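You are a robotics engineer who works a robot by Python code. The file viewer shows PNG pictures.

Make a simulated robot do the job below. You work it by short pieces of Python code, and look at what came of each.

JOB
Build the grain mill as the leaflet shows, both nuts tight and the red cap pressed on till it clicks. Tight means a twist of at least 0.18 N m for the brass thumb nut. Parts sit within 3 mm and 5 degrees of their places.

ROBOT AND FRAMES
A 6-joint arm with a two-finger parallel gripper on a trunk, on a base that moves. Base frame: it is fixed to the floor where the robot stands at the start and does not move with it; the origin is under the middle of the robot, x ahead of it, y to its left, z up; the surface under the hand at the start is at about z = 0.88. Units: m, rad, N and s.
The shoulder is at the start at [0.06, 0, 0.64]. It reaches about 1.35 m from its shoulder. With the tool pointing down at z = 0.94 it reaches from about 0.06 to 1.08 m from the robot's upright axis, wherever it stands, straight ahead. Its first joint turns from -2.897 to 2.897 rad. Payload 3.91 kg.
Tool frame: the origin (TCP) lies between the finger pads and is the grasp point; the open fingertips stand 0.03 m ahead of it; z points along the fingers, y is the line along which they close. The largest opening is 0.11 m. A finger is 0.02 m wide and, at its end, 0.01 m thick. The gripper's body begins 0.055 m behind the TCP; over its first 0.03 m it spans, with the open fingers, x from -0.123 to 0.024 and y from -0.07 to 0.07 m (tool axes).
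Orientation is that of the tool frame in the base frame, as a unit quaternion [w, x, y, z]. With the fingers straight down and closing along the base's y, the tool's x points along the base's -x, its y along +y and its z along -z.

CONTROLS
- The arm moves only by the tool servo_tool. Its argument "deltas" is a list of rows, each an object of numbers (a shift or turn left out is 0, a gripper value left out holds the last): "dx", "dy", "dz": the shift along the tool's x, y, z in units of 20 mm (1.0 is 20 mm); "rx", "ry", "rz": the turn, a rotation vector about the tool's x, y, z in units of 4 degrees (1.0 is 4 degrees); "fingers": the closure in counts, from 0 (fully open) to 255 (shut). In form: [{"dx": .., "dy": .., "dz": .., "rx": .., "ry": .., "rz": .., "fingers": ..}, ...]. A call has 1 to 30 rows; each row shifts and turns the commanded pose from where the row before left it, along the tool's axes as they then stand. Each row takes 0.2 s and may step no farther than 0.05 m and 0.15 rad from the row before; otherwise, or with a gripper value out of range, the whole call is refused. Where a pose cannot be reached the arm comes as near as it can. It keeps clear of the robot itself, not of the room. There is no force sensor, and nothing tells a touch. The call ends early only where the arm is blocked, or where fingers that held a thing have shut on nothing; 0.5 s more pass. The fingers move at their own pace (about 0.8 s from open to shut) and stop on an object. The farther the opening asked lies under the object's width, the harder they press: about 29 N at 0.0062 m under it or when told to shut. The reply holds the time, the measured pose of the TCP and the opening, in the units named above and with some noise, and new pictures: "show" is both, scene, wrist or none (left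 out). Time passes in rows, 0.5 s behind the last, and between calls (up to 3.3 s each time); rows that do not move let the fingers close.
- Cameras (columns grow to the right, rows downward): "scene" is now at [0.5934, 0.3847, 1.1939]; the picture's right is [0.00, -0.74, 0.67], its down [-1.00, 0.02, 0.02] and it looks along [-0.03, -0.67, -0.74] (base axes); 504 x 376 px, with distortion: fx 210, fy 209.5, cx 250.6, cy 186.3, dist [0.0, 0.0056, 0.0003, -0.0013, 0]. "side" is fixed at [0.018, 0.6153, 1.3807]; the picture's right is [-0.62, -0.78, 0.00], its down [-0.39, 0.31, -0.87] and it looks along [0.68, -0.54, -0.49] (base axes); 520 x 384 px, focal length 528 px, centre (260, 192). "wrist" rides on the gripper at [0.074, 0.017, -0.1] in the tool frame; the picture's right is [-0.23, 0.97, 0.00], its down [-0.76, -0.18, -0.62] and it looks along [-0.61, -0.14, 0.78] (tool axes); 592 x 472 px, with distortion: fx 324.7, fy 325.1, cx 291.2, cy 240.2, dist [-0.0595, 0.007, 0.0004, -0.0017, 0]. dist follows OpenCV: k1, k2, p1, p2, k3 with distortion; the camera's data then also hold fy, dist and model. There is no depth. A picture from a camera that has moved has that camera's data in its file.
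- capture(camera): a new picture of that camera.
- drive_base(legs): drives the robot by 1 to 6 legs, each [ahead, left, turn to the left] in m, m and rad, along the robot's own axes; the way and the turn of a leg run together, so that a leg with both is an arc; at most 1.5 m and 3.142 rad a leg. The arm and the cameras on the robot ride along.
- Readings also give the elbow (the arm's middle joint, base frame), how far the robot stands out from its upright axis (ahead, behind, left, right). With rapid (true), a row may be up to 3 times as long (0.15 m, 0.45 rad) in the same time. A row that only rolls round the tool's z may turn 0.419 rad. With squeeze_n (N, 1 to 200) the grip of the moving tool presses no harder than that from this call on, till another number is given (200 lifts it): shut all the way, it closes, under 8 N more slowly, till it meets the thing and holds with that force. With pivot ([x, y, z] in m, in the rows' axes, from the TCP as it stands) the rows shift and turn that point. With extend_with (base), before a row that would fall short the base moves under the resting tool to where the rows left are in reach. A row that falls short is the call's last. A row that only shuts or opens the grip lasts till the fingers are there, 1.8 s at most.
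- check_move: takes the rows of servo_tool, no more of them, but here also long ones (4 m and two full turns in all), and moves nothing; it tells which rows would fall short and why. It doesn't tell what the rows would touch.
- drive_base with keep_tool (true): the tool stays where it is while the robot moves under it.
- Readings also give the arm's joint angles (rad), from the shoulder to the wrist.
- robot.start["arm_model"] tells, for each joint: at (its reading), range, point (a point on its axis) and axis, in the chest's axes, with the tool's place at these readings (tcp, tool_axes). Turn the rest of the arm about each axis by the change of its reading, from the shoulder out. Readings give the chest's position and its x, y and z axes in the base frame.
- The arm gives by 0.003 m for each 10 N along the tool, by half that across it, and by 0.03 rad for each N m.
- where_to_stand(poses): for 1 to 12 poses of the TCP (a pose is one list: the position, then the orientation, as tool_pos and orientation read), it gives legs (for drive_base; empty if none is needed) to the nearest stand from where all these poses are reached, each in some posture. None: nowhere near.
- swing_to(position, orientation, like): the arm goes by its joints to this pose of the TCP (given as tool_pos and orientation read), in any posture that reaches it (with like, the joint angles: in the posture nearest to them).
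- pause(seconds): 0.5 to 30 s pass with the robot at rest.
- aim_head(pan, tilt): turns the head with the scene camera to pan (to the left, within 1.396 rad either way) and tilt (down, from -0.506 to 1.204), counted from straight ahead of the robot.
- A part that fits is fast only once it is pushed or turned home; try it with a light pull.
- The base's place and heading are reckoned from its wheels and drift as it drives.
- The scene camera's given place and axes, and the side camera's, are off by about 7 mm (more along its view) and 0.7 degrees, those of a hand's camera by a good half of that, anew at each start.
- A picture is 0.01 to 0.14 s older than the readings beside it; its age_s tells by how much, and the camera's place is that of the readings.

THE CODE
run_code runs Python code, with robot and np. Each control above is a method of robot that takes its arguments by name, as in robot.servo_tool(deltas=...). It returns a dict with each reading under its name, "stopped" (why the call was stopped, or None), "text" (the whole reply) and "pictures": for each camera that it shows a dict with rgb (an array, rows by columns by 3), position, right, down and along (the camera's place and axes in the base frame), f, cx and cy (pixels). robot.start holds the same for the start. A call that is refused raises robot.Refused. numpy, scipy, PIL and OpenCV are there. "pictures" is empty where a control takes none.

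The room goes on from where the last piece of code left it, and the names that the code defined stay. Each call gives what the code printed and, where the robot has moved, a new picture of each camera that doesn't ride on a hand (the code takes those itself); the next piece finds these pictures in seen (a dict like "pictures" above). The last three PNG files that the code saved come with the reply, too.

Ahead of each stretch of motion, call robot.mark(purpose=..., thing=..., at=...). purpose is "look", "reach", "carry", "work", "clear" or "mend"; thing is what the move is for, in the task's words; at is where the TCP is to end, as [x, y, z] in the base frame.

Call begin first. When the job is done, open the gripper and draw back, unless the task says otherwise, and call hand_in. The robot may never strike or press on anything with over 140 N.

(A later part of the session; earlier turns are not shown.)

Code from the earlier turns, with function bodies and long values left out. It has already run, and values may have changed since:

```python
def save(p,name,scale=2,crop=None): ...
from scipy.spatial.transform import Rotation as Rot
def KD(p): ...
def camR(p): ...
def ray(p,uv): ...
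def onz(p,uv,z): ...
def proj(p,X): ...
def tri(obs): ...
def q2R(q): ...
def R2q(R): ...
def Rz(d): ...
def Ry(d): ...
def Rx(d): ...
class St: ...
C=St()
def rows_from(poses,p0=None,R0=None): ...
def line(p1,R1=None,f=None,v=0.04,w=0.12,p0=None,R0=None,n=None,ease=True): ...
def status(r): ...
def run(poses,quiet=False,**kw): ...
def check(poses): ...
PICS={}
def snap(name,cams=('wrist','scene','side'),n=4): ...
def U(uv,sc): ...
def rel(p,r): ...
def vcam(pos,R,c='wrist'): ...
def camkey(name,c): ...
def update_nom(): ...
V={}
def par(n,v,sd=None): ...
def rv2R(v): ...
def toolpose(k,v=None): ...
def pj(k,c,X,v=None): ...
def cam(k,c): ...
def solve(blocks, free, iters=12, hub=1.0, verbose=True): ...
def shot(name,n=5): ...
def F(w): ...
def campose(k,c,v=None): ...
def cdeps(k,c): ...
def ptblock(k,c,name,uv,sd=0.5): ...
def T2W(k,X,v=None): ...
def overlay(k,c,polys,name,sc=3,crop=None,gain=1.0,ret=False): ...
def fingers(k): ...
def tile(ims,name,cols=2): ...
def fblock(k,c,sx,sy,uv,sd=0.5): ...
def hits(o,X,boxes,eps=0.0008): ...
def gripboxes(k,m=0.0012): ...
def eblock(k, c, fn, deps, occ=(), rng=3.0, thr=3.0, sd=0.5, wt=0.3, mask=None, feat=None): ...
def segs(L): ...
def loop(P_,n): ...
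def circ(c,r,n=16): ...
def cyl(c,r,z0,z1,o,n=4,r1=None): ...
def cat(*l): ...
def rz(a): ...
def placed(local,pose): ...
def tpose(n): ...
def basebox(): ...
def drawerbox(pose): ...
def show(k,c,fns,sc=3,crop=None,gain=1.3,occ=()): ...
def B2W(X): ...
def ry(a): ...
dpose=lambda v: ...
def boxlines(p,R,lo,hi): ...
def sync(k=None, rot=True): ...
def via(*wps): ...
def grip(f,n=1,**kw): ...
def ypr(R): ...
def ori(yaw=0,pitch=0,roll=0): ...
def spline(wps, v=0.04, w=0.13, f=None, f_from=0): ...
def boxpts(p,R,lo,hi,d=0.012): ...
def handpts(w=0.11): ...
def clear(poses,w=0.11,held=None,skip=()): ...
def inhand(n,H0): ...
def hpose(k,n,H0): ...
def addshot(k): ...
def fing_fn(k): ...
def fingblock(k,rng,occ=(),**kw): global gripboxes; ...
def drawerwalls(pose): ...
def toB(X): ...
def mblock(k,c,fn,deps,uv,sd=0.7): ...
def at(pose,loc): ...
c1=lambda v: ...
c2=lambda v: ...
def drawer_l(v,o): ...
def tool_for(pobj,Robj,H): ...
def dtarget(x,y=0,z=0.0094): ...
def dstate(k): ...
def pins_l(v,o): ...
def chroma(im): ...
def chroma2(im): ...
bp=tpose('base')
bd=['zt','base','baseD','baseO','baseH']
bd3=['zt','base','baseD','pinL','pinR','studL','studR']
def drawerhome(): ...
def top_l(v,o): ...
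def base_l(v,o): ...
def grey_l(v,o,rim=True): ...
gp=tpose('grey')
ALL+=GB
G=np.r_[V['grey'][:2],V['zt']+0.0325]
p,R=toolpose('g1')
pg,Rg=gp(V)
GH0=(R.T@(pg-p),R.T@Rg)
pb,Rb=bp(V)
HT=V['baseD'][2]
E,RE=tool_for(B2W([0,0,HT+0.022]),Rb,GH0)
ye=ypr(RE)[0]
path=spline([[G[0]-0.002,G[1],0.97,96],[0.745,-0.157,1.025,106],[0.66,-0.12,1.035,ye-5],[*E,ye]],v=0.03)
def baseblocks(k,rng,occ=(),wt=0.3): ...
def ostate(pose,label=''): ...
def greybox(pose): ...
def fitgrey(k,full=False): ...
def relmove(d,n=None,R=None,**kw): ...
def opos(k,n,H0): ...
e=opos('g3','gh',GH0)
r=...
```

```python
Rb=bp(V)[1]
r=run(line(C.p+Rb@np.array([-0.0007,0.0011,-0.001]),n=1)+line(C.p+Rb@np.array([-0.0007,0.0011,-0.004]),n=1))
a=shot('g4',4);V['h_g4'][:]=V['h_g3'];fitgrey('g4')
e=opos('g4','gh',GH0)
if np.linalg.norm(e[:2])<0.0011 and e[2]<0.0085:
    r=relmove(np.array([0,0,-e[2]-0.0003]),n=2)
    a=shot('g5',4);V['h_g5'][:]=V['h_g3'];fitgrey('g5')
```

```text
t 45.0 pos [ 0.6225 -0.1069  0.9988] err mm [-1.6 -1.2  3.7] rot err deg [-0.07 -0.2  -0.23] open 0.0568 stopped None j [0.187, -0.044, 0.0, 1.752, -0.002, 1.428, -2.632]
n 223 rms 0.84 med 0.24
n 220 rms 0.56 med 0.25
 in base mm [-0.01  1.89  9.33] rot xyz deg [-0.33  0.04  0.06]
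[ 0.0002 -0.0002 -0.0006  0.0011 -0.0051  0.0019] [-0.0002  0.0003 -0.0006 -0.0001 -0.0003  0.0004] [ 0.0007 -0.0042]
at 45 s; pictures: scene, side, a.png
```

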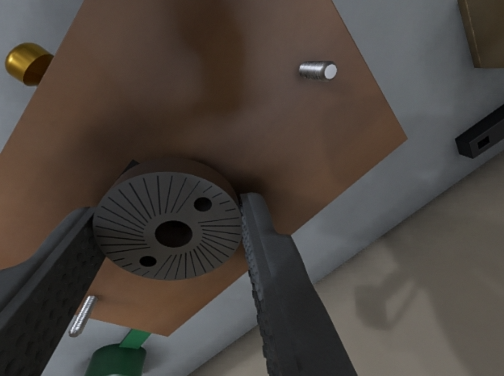

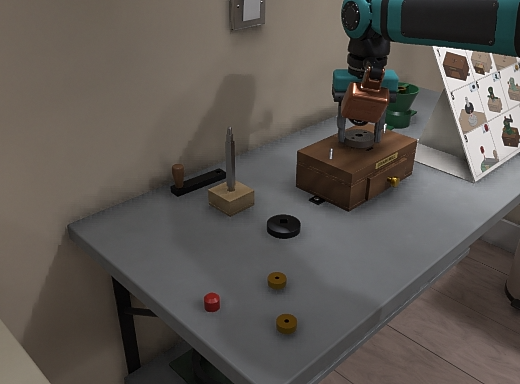

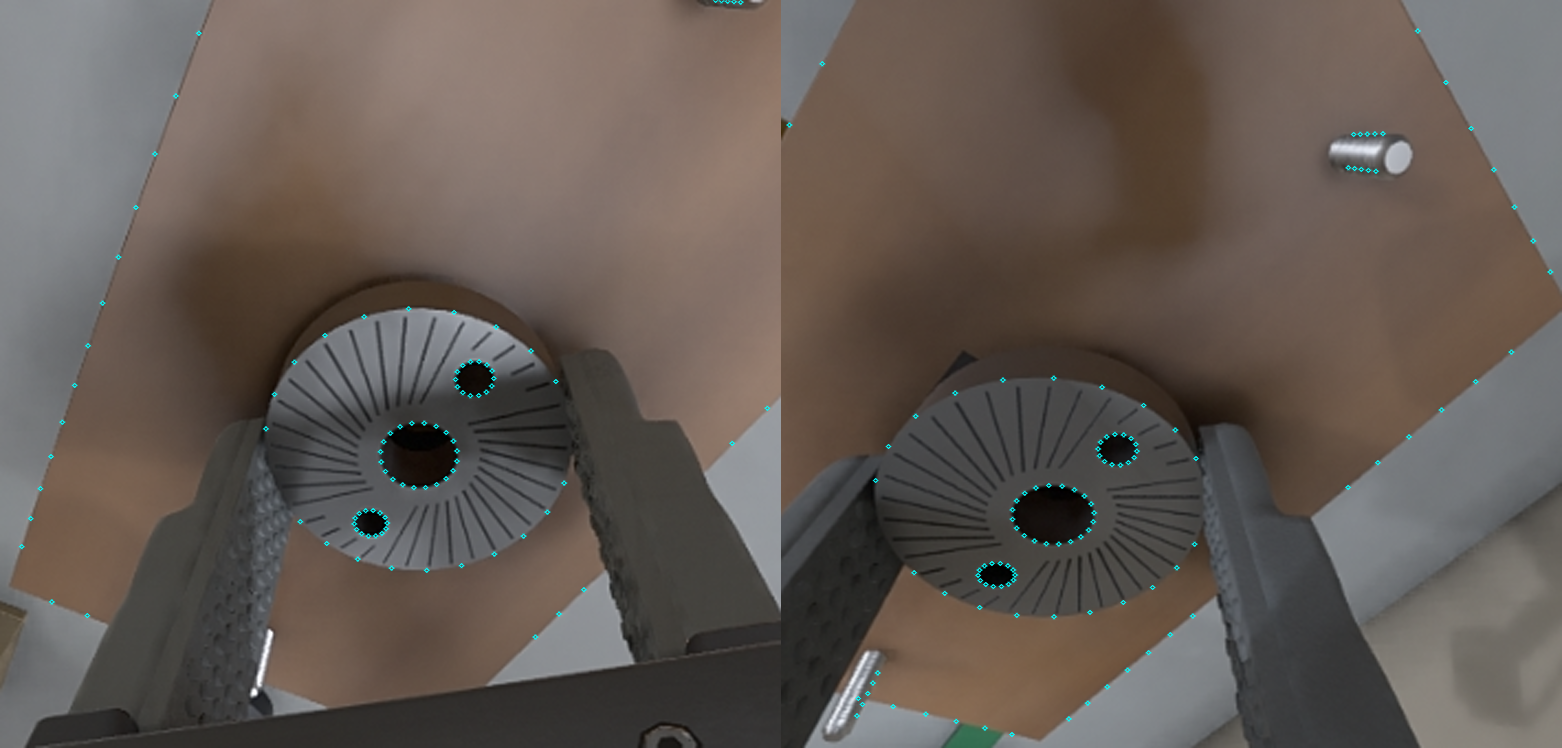

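```python
for k in PICS: print(k,np.round((toolpose(k)[0]-PICS[k]['cmd'][0])*1000,1),PICS[k]['read']['chest position'],end='; ')
print()
r=relmove([0,-0.002,0],n=2)
a=shot('g5',4);V['h_g5'][:]=V['h_g3'];fitgrey('g5')
```

```text
start [ 0.4 -0.2  0.6] [0.0613, 0.0016, 0.639]; w1 [-0.7 -2.5  2.3] [0.0612, -0.0007, 0.6388]; w2 [ 2.2 -1.5  2.7] [0.0609, -0.001, 0.6388]; w3 [-1.5 -0.3  0.4] [0.0617, -0.0013, 0.6396]; w3b [-2.   1.   0.9] [0.0617, -0.0013, 0.6396]; w3c [-1.8  1.   0.9] [0.0617, -0.0013, 0.6396]; r1 [-0.2 -0.5  3.2] [0.0619, 0.0004, 0.6384]; r2 [-0.9  0.2  1.5] [0.0614, 0.0004, 0.6397]; d0 [-2.   0.3  1.8] [0.0615, 0.0005, 0.6397]; d1 [-2.   1.1  1.2] [0.0615, 0.0004, 0.6397]; d2 [-2.3 -0.7  1.5] [0.0604, -0.0013, 0.6391]; d3 [-2.1 -1.7  1.9] [0.0605, -0.0014, 0.6391]; d4 [-2.1 -1.5  1.5] [0.0609, -0.0014, 0.639]; d5 [-2.1  0.4  2.7] [0.0609, -0.0014, 0.639]; d6 [-3.  -0.1  2.7] [0.0606, -0.0015, 0.6391]; g0 [-0.6 -0.9  1.8] [0.0628, -0.0009, 0.6387]; g1 [-1.6 -0.9  1.9] [0.0627, -0.0009, 0.6387]; g2 [-2.1 -1.   0.6] [0.062, 0.0008, 0.6391]; g3 [-1.2 -2.1  0.8] [0.062, 0.0008, 0.6391]; g4 [-1.5 -0.2  2.4] [0.0619, 0.0007, 0.6391]; 
t 46.2 pos [ 0.6231 -0.1097  0.9981] err mm [-1.2 -2.   3. ] rot err deg [-0.03 -0.09 -0.23] open 0.0568 stopped None j [0.19, -0.044, 0.0, 1.752, -0.002, 1.428, -2.635]
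n 228 rms 0.88 med 0.28
n 229 rms 0.89 med 0.29
 in base mm [-0.42 -0.1   8.32] rot xyz deg [-0.22  0.2   0.11]
[ 0.0001 -0.0003 -0.0003  0.001  -0.0068  0.0027] [-0.0006  0.0005 -0.0007  0.0001 -0.0003  0.0006] [ 0.0017 -0.0058]
at 46 s; pictures: scene, side, a.png
```

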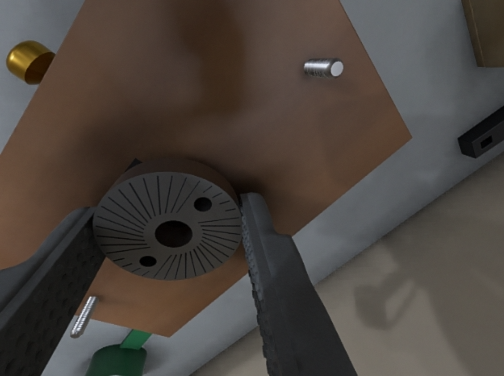

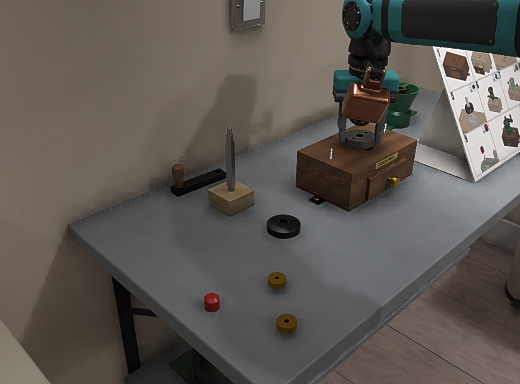

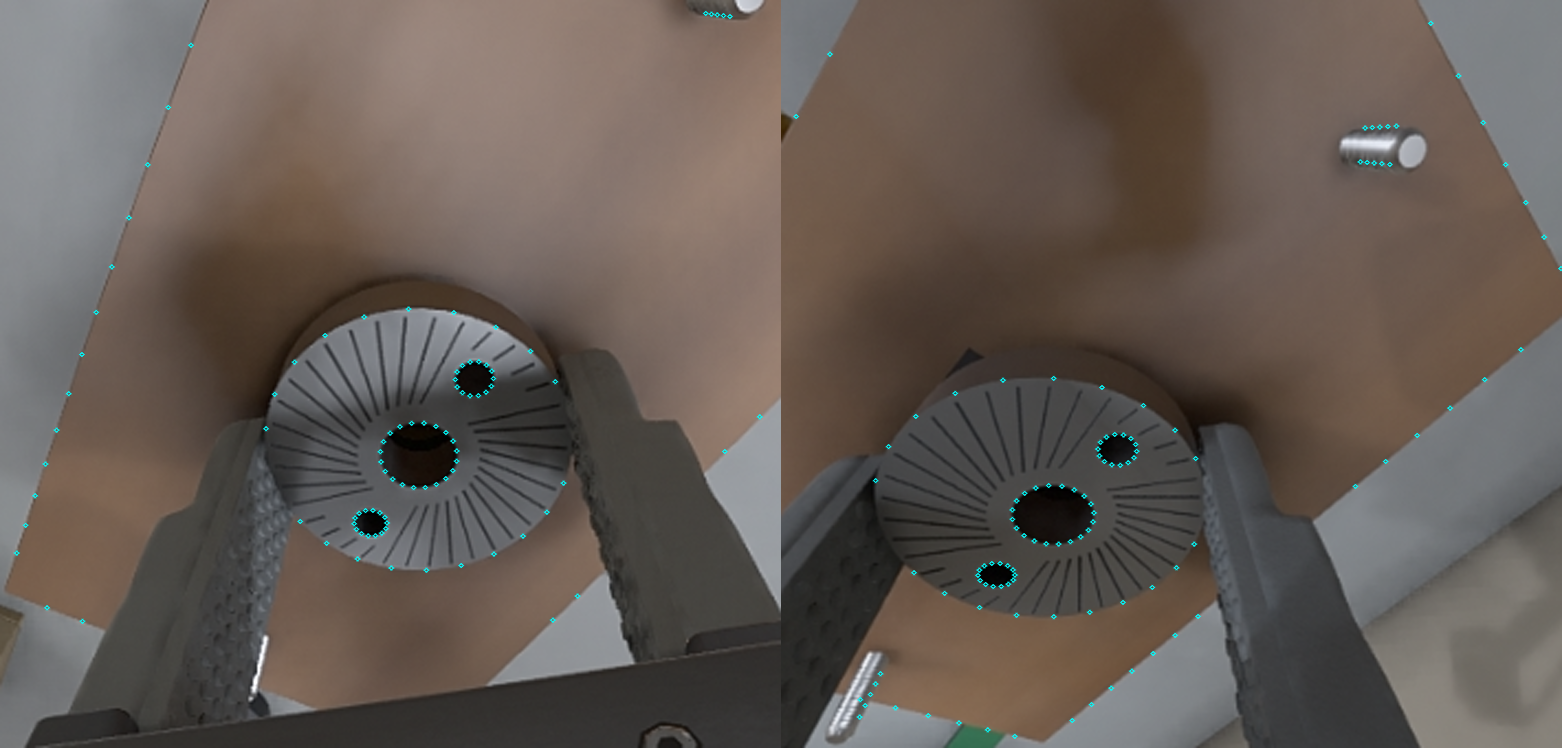

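```python
r=relmove([0.0002,0,-0.0085],n=3)
a=shot('g6',4);V['h_g6'][:]=V['h_g5'];fitgrey('g6')
tile([overlay('w1','scene',[],0,6,(0,50,80,175),1.3,1),overlay('w1','wrist',[],0,6,(255,168,335,293),1.3,1),overlay('start','side',[],0,7.5,(200,120,264,220),1.3,1),overlay('w2','wrist',[],0,4.8,(465,110,565,266),1.3,1),overlay('r1','wrist',[],0,3,(432,0,592,120),1.3,1),overlay('g2','wrist',[],0,4,(0,235,120,385),1.3,1)],'b.png',3)
```

```text
t 47.3 pos [ 0.6225 -0.1088  0.9901] err mm [-2.  -1.1  3.5] rot err deg [ 0.03 -0.24 -0.23] open 0.0568 stopped None j [0.192, -0.044, 0.0, 1.766, 0.0, 1.412, -2.635]
n 223 rms 0.77 med 0.24
n 220 rms 0.66 med 0.26
 in base mm [-0.76 -0.4   1.56] rot xyz deg [-0.2   0.14  0.02]
[ 0.0002 -0.0002 -0.0005 -0.0005 -0.0075  0.0027] [-0.0006  0.0004 -0.0003 -0.0002 -0.0003  0.0004] [ 0.0006 -0.0042]
at 47 s; pictures: scene, side, a.png, b.png
```

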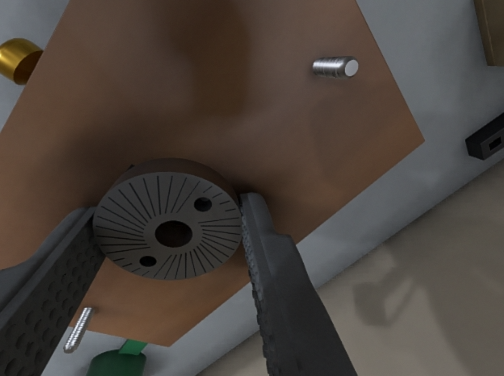

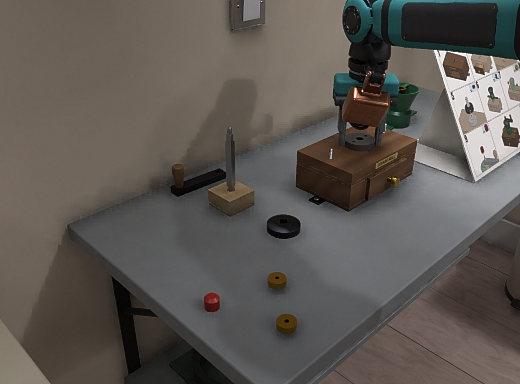

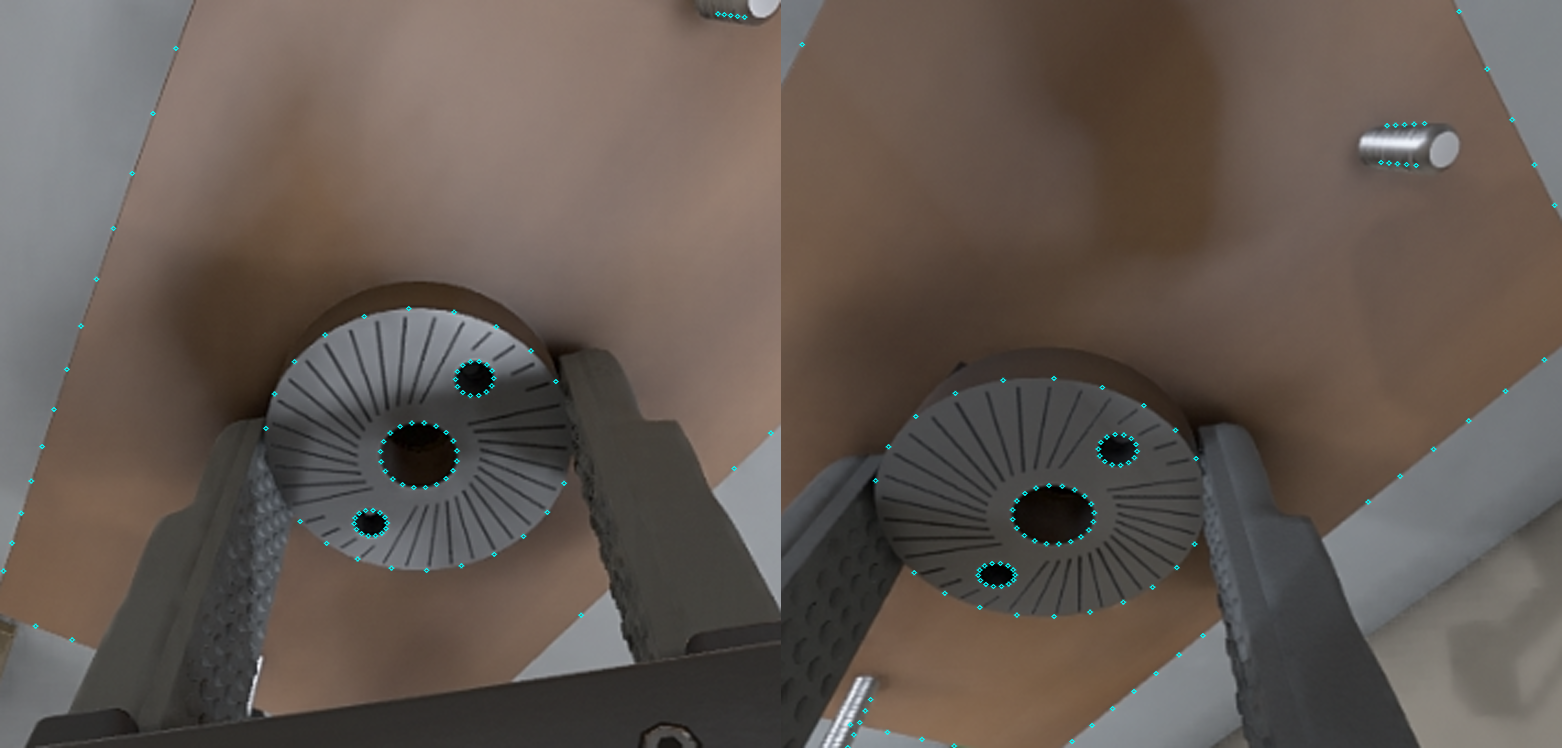

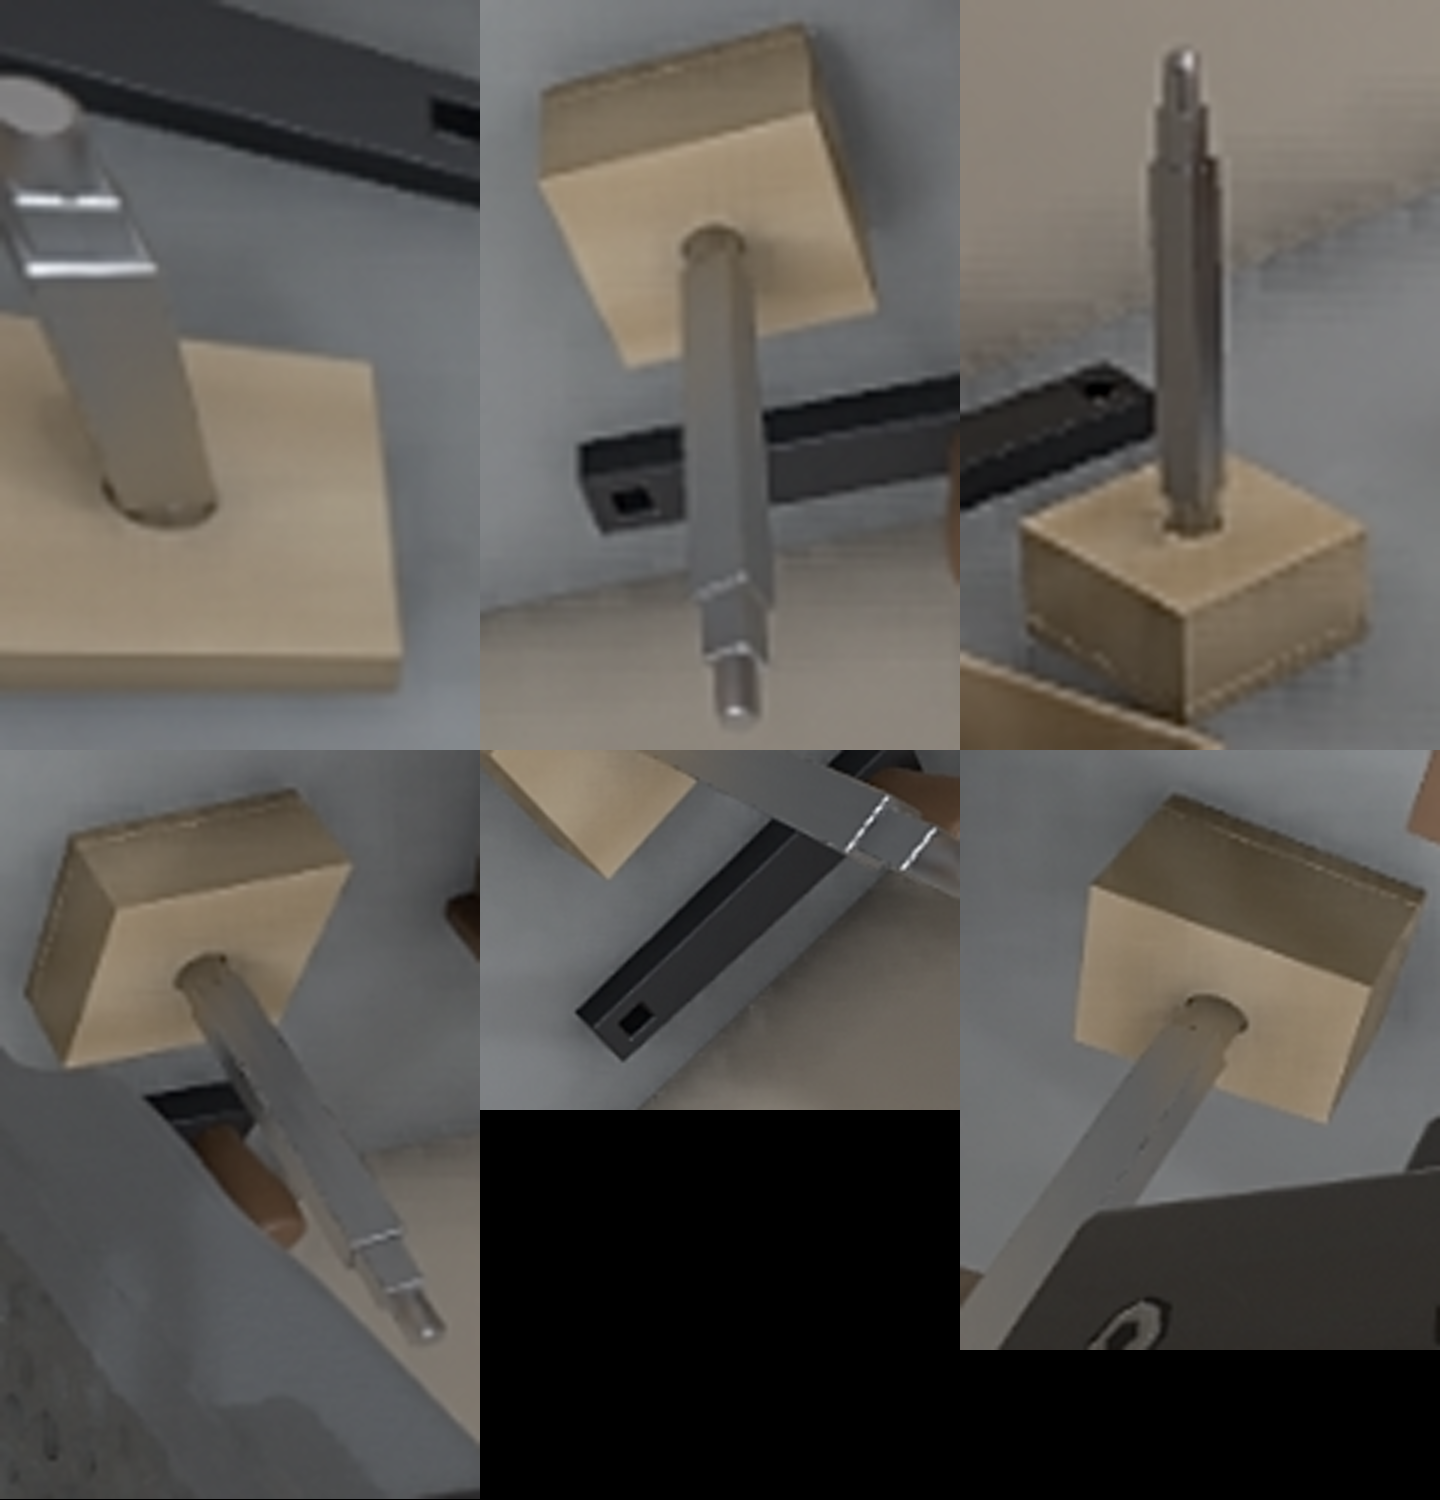

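```python
r=relmove([0.0005,0,-0.0025],n=1)
a=shot('g7',4);V['h_g7'][:]=V['h_g6'];fitgrey('g7')
c=[cam('w1','scene'),cam('r1','wrist'),cam('w2','wrist')];off=[(6,(0,50)),(3,(432,0)),(4.8,(465,110))]
Q=[tri([(c[i],U(q[i],off[i][0])+off[i][1]) for i in range(3)]) for q in ([(157,268),(366,103),(353,493)],[(27,270),(408,47),(401,482)],[(121,203),(421,120),(386,540)],[(17,201),(457,78),(422,531)])]
for q in Q: print(q)
for i in(0,2): d=Q[i+1][0]-Q[i][0];print(np.linalg.norm(d),np.degrees(np.arctan2(-d[0],d[1])))
print(V['p_shaft'])
print(tri([(cam('w1','wrist'),U((234,250),6)+[255,168]),(cam('w2','wrist'),U((204,228),4.8)+[465,110]),(cam('g2','wrist'),U((256,268),4)+[0,235]),(cam('w1','scene'),U((160,495),6)+[0,50])]))
```

```text
t 47.6 pos [ 0.6224 -0.1088  0.99  ] err mm [-2.6 -1.1  5.9] rot err deg [-0.   -0.35 -0.12] open 0.0568 stopped None j [0.192, -0.044, 0.0, 1.766, 0.002, 1.41, -2.637]
n 221 rms 0.77 med 0.26
n 219 rms 0.68 med 0.26
 in base mm [-0.76 -0.36  1.52] rot xyz deg [-0.07  0.05  0.01]
[ 0.0002 -0.0002 -0.0006  0.0004 -0.0092  0.003 ] [-0.0005  0.0004 -0.0003 -0.0001 -0.0003  0.0002] [ 0.0006 -0.004 ]
(array([0.6952, 0.133 , 1.0072]), [array([ 0. , -0.1]), array([-0.2, -0.6]), array([-0.1,  0.3])])
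(array([0.6912, 0.1431, 1.0077]), [array([ 0.6, -0.4]), array([-0.2,  0.2]), array([ 0.5, -0.4])])
(array([0.696 , 0.1349, 1.0206]), [array([-0.1, -0.2]), array([-0.4, -0.3]), array([0. , 0.2])])
(array([0.6934, 0.1425, 1.0208]), [array([ 0. , -0.6]), array([-1. ,  0.2]), array([ 0.5, -0.1])])
0.010797780111993107 21.520567693982837
0.008052245350658177 19.448918728820285
[0.6982 0.14   1.0327]
(array([0.6983, 0.1403, 0.9123]), [array([-0. ,  0.1]), array([-0.2, -0.9]), array([0. , 0.7]), array([ 0.2, -0.9])])
at 48 s; pictures: scene, side, a.png
```

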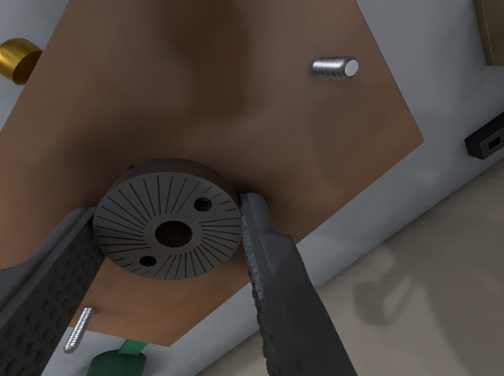

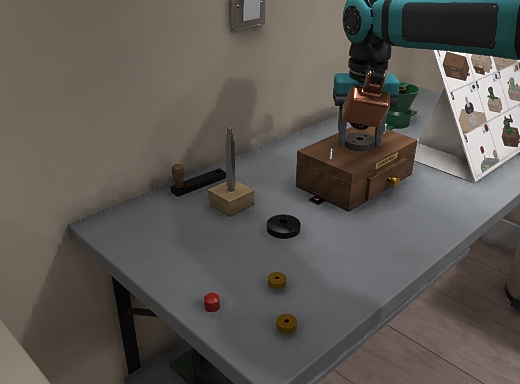

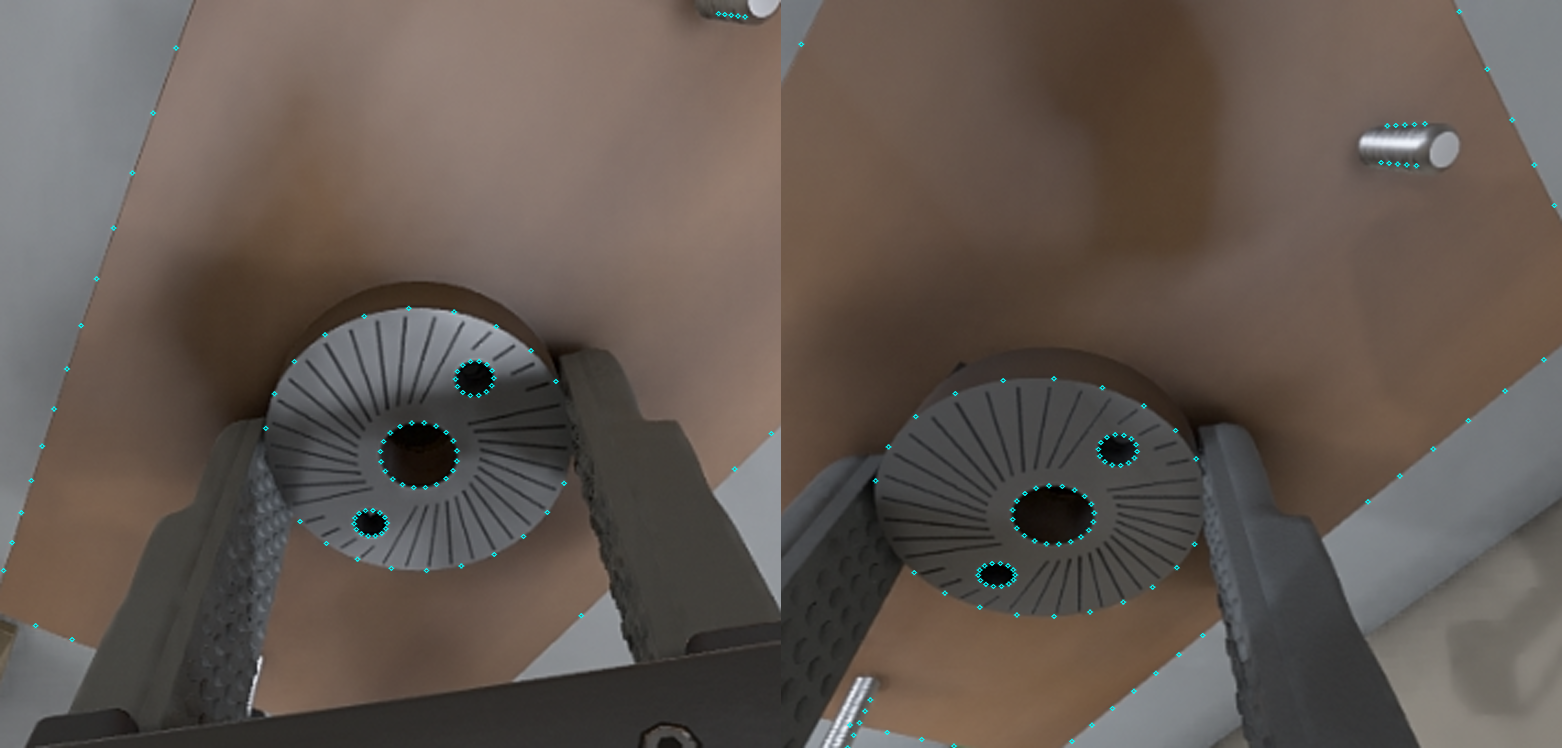

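```python
print(r['text'])
a=shot('g8',4);V['h_g8'][:]=V['h_g6'];print(a['wrist']['position'],PICS['g7']['wrist']['position']);fitgrey('g8')
tile([overlay('g8','side',[],0,10,(325,115,400,170),1.3,1),overlay('g5','side',[],0,10,(325,115,400,170),1.3,1)],'a.png')
```

```text
clock: 47.6
tool_pos: [0.6224, -0.1088, 0.99]
orientation: [-0.001, 0.94, -0.341, 0.003]
opening: 0.0568
joint angles: [0.192, -0.044, 0.0, 1.766, 0.002, 1.41, -2.637]
elbow: [0.0797, -0.0037, 1.2363]
joints allow a turn about the tool's z of: [5.585, -0.349]
robot x, y, heading: [-0.0003, 0.0028, -0.001]
stands out: [0.689, 0.305, 0.305, 0.305]
chest position: [0.0621, 0.0007, 0.6391]
chest axes: [[1.0, 0.0, -0.003], [0.0, 1.0, 0.0004], [0.003, -0.0004, 1.0]]
head pan, tilt: [-0.178, 0.538]
[ 0.667  -0.1692  1.0901] [ 0.667  -0.1692  1.0901]
n 221 rms 0.78 med 0.28
n 219 rms 0.67 med 0.25
 in base mm [-0.77 -0.37  1.5 ] rot xyz deg [-0.08  0.08  0.01]
[ 0.0002 -0.0002 -0.0006 -0.     -0.0094  0.0031] [-0.0005  0.0004 -0.0003 -0.0001 -0.0003  0.0002] [ 0.0007 -0.0041]
at 48 s; pictures: a.png
```

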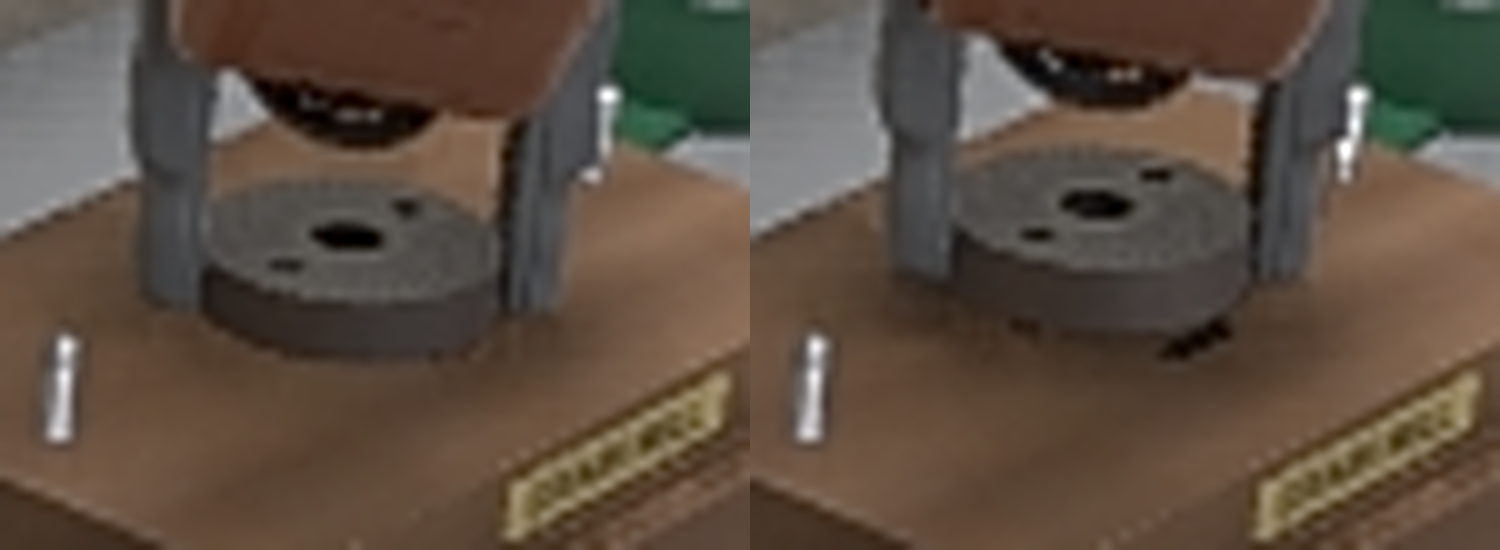

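```python
robot.mark(purpose='clear',thing='grey stone',at=[0.625,-0.10,1.04])
r=grip(F(0.072));a=shot('g9',4);V['h_g9'][:]=V['h_g6'];fitgrey('g9')
C.dp=np.array([-0.0015,-0.0005,0.0015]);C.dR=np.eye(3)
SH=np.array([0.6983,0.1402])
robot.mark(purpose='reach',thing='shaft',at=[*SH,1.0])
path=spline([[0.624,-0.105,1.03,139],[0.668,0.03,1.085,120],[0.697,0.128,1.075,111],[*SH,1.035,110.5]],v=0.035,f=F(0.04),f_from=3)
clear(path[:4],0.072);clear(path[4:],0.04)
r=run(path);a=shot('s0')
tile([overlay('s0','wrist',[],0,1.5,(0,0,520,380),1.3,1),overlay('s0','scene',[],0,1.5,None,1.3,1)],'a.png')
```

```text
t 48.2 pos [ 0.6224 -0.1072  0.9883] err mm [-2.6  0.5  4.2] rot err deg [-0.29 -0.12 -0.12] open 0.0721 stopped None j [0.19, -0.045, 0.0, 1.772, -0.003, 1.408, -2.634]
n 256 rms 0.83 med 0.27
n 255 rms 0.8 med 0.25
 in base mm [-0.75 -0.29  1.34] rot xyz deg [ 0.27  0.22 -0.03]
[ 0.0013 -0.0009 -0.0022  0.0077 -0.0165  0.004 ] [-0.0006  0.0001 -0.0002 -0.0002 -0.0003  0.0005] [ 0.0007 -0.0041]
4 rows; {('fing', 'base'): (0.0124, 0)}
8 rows; {('fing', 'shaft'): (0.0082, 5)}
t 51.8 pos [0.6973 0.1418 1.0343] err mm [-2.5  1.1  0.8] rot err deg [-0.22 -0.12  0.12] open 0.0401 stopped None j [-0.22, 0.089, 0.0, 1.536, -0.003, 1.513, -1.709]
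at 52 s; pictures: scene, side, a.png
```

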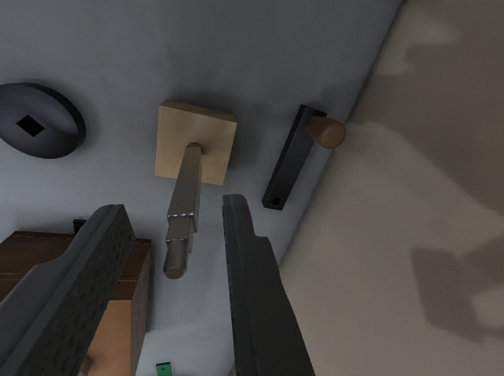

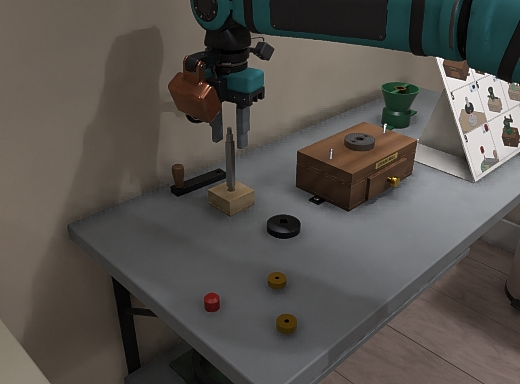

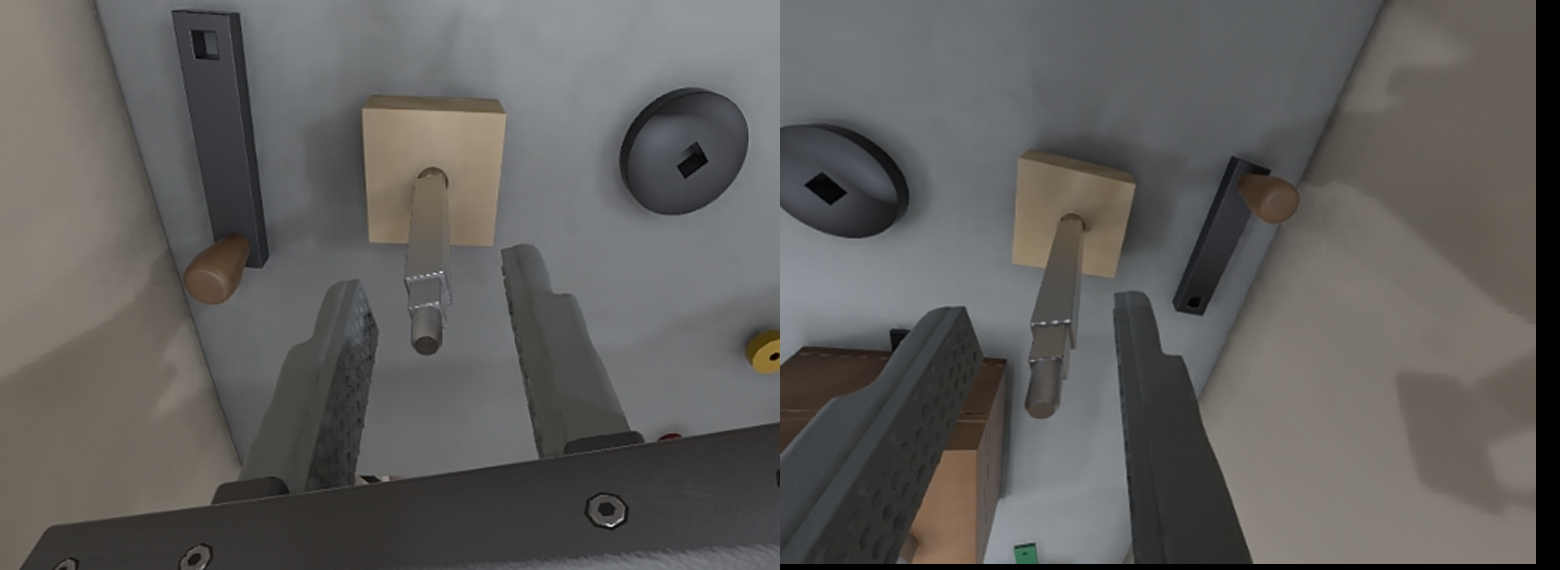

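```python
def sqsil(a,z0,z1,o,n,rr=0.0007):
    cs=np.array([(1,1),(1,-1),(-1,-1),(-1,1)])*(a-rr);d=-np.array(o[:2]);d/=np.linalg.norm(d);nn=np.array([-d[1],d[0]])
    ang=((cs-o[:2])@nn)/((cs-o[:2])@d);L=[]
    for i,sg in((ang.argmax(),1),(ang.argmin(),-1)):
        q=cs[i]+sg*rr*nn;L.append((np.r_[q,z0],np.r_[q,z1],n))
    return segs(L)
par('shaftD',[0.0056,0.0042,0.0135,0.0038,0.0255,0.003],0.002)
def shaft_l(v,o,zlo=-0.085):
    a,b,h1,r_,h2,rt=v['shaftD']
    return cat(sqsil(a,zlo,-0.001,o,16),sqsil(b,0.005,h1,o,3),cyl(np.zeros(2),r_,h1+0.004,h2-0.003,o,3),circ((0,0,h2),rt,12))
def fpose(n): return lambda v:(v[n][:3],rv2R(np.r_[v[n][3:5],0])@rz(v[n][5]))
par('shaft0',[*SH,1.0075,0,0,np.radians(20.5)],[.003]*3+[.02,.02,.05])
sp0=fpose('shaft0');V['h_s0'][:]=V['h_g6']
for rng in(5,2): solve([fingblock('s0',rng)],['h_s0','o_s0'],hub=rng/1.5)
def cornerblocks(k,c,pose,deps,L,sc,off):
    out=[]
    for lvl,sx,sy,uv in L:
        loc=(lambda v,lvl=lvl,sx=sx,sy=sy:(sx*(v['shaftD'][lvl]-.0002),sy*(v['shaftD'][lvl]-.0002),lvl*v['shaftD'][2]))
        out.append(mblock(k,c,at(pose,loc),deps,U(uv,sc)+off,0.5))
    return out
sdp=['shaft0','shaftD']
SM=cornerblocks('w1','scene',sp0,sdp,[(0,-1,-1,(157,268)),(0,-1,1,(27,270)),(1,-1,-1,(121,203)),(1,-1,1,(17,201))],6,(0,50))+cornerblocks('r1','wrist',sp0,sdp,[(0,-1,-1,(366,103)),(0,-1,1,(408,47)),(1,-1,-1,(421,120)),(1,-1,1,(457,78))],3,(432,0))
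for rng in(3,2,1.5):
    SB=[eblock(k,c,placed(shaft_l,sp0),sdp,(),rng) for k,c in[('s0','wrist'),('s0','scene'),('w1','scene'),('w1','wrist'),('start','side'),('r2','wrist'),('r1','scene')]]+baseblocks('s0',rng)+[fingblock('s0',1.5,wt=.15)]
    sd=solve(SB+SM,sdp+['s_s0','h_s0','o_s0'])
for n_ in sdp+['s_s0','h_s0']: print(n_,V[n_],sd[n_])
tile([show('s0','wrist',[placed(shaft_l,sp0)],5,(240,100,340,245)),show('s0','scene',[placed(shaft_l,sp0)],5,(130,138,230,283)),overlay('s0','wrist',[],0,5,(405,40,505,185),1.8,1),overlay('s0','scene',[],0,5,(0,70,100,170),1.8,1),overlay('w1','scene',[],0,6.5,(10,205,87,282),1.8,1),overlay('s0','wrist',[],0,8,(105,0,167,62),1.8,1)],'a.png',3)
```

```text
n 37 rms 2.61 med 0.96
n 38 rms 1.68 med 0.49
n 344 rms 1.75 med 0.67
n 355 rms 1.57 med 0.55
n 357 rms 0.84 med 0.48
shaft0 [ 0.6989  0.1403  1.007   0.0013 -0.0017  0.3743] [0.0001 0.0001 0.0003 0.0021 0.0016 0.015 ]
shaftD [0.0059 0.0043 0.0133 0.0037 0.0255 0.003 ] [0.0001 0.0001 0.0004 0.0001 0.0004 0.0001]
s_s0 [-0.0008  0.0001 -0.0002  0.0001 -0.      0.0008] [0.0001 0.0002 0.0003 0.0008 0.0008 0.0007]
h_s0 [-0.0012 -0.0056] [0.0005 0.0008]
at 52 s; pictures: a.png
```

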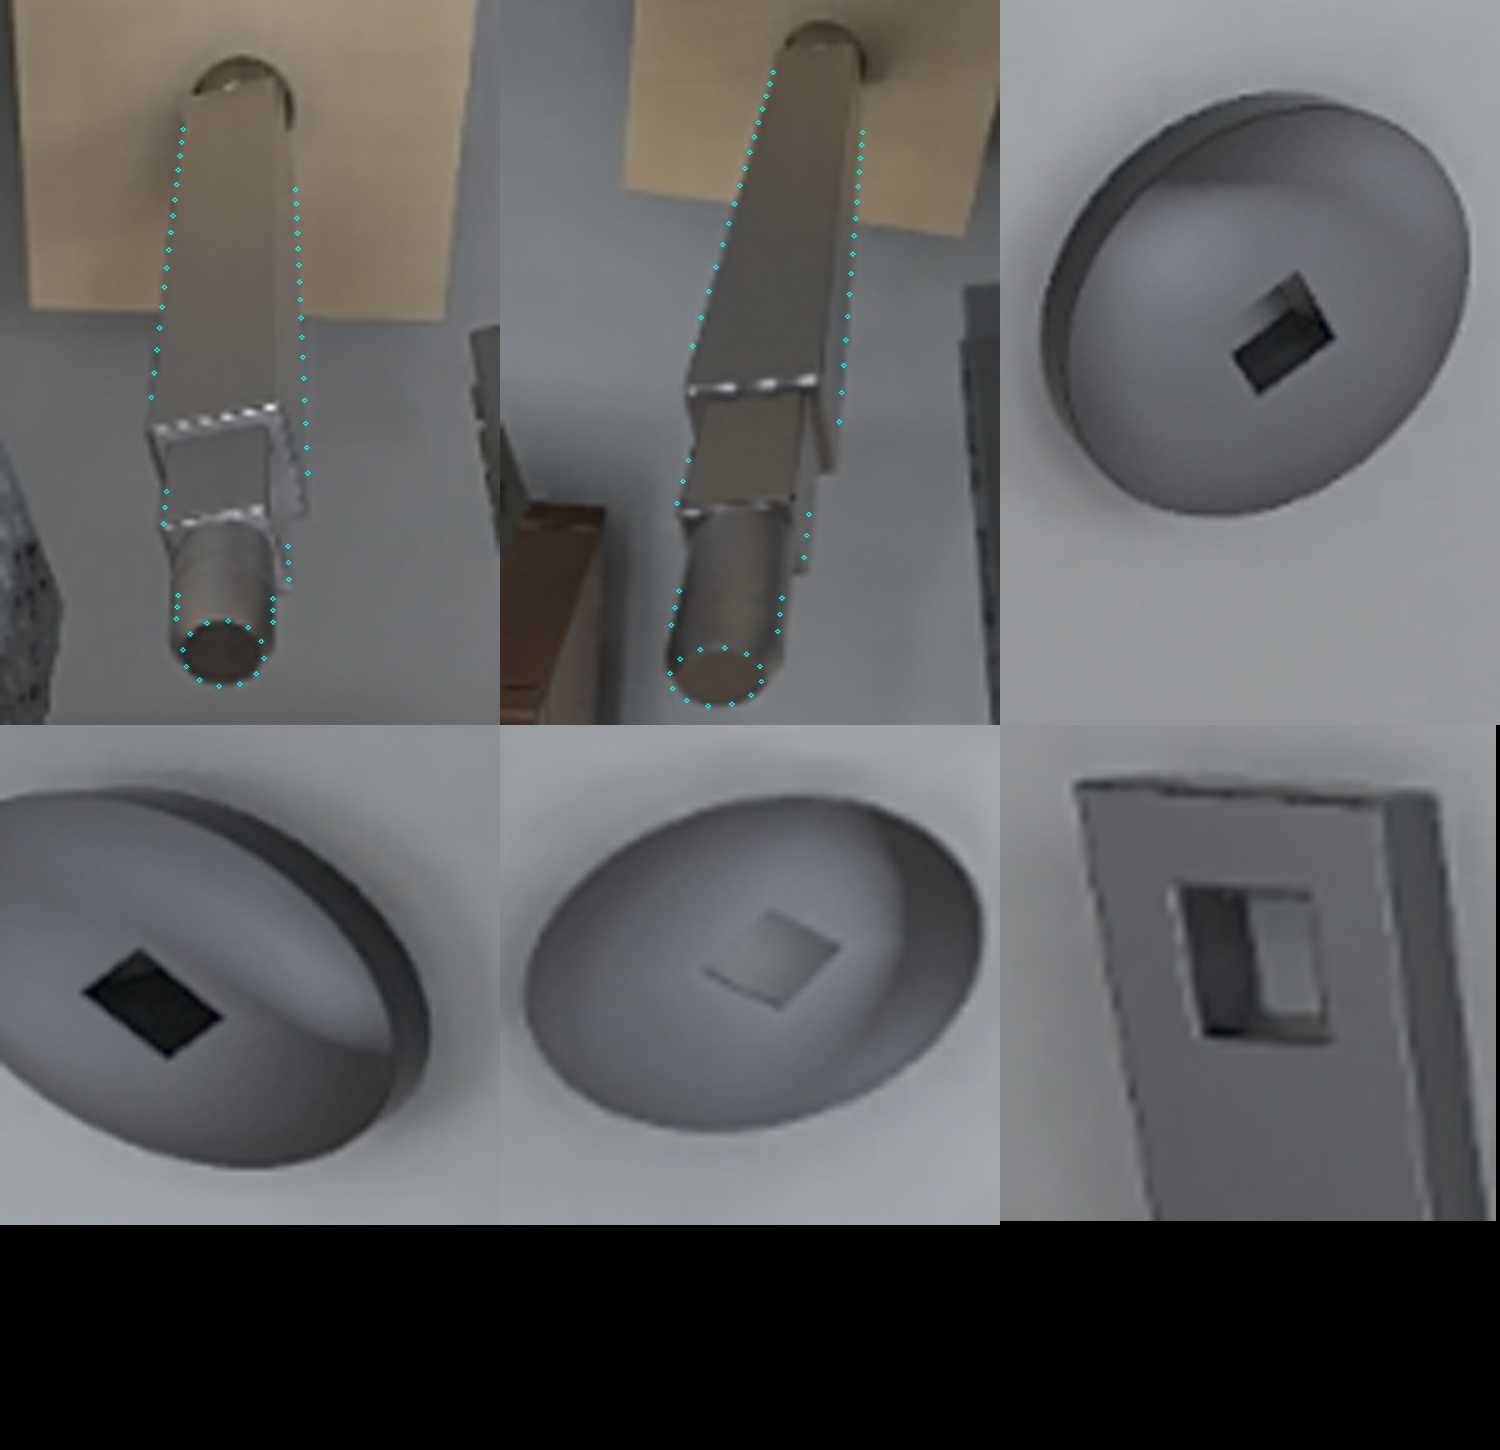

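```python
ALL+=SB+SM
sync('s0');G=np.r_[V['shaft0'][:2],1.0]
r=run(via((G,ori(111),dict(v=0.012))))
a=shot('s1',3);V['h_s1'][:]=V['h_s0']
for rng in(4,2): solve([eblock('s1',c,placed(shaft_l,sp0),sdp,(),rng) for c in('wrist','scene')]+[fingblock('s1',rng,wt=.15)],['s_s1','h_s1','o_s1'],hub=rng/1.5)
e=toolpose('s1')[0]-G;print(e)
if np.linalg.norm(e[:2])<0.003:
    r=grip(255,2);a=shot('s2',3)
    robot.mark(purpose='carry',thing='shaft',at=B2W([0,0,0.174]).tolist())
    r=run(line(C.p+[0,0,0.045],v=0.009));a=shot('s3',4)
    tile([overlay(k,'wrist',[],0,2,(160,80,420,330),1.3,1) for k in('s1','s2','s3')]+[overlay(k,'side',[],0,5,(180,125,284,225),1.3,1) for k in('s1','s2','s3')],'a.png',3)
```

```text
t 53.2 pos [0.7017 0.1402 1.0006] err mm [-0.5  1.2  1.3] rot err deg [-0.4  -0.17 -0.3 ] open 0.0401 stopped None j [-0.216, 0.098, 0.0, 1.588, -0.003, 1.454, -1.712]
n 128 rms 2.78 med 0.93
n 117 rms 1.29 med 0.53
[ 0.0024 -0.0002  0.0014]
t 54.2 pos [0.7015 0.1404 1.0001] err mm [-0.7  1.4  0.8] rot err deg [-0.2   0.52 -0.14] open 0.0116 stopped None j [-0.215, 0.099, 0.0, 1.587, 0.002, 1.461, -1.721]
t 55.9 pos [0.703  0.1378 1.0476] err mm [ 0.8 -1.2  3.3] rot err deg [-0.05  0.14 -0.14] open 0.0116 stopped None j [-0.211, 0.099, 0.0, 1.503, 0.002, 1.539, -1.724]
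at 56 s; pictures: scene, side, a.png
```

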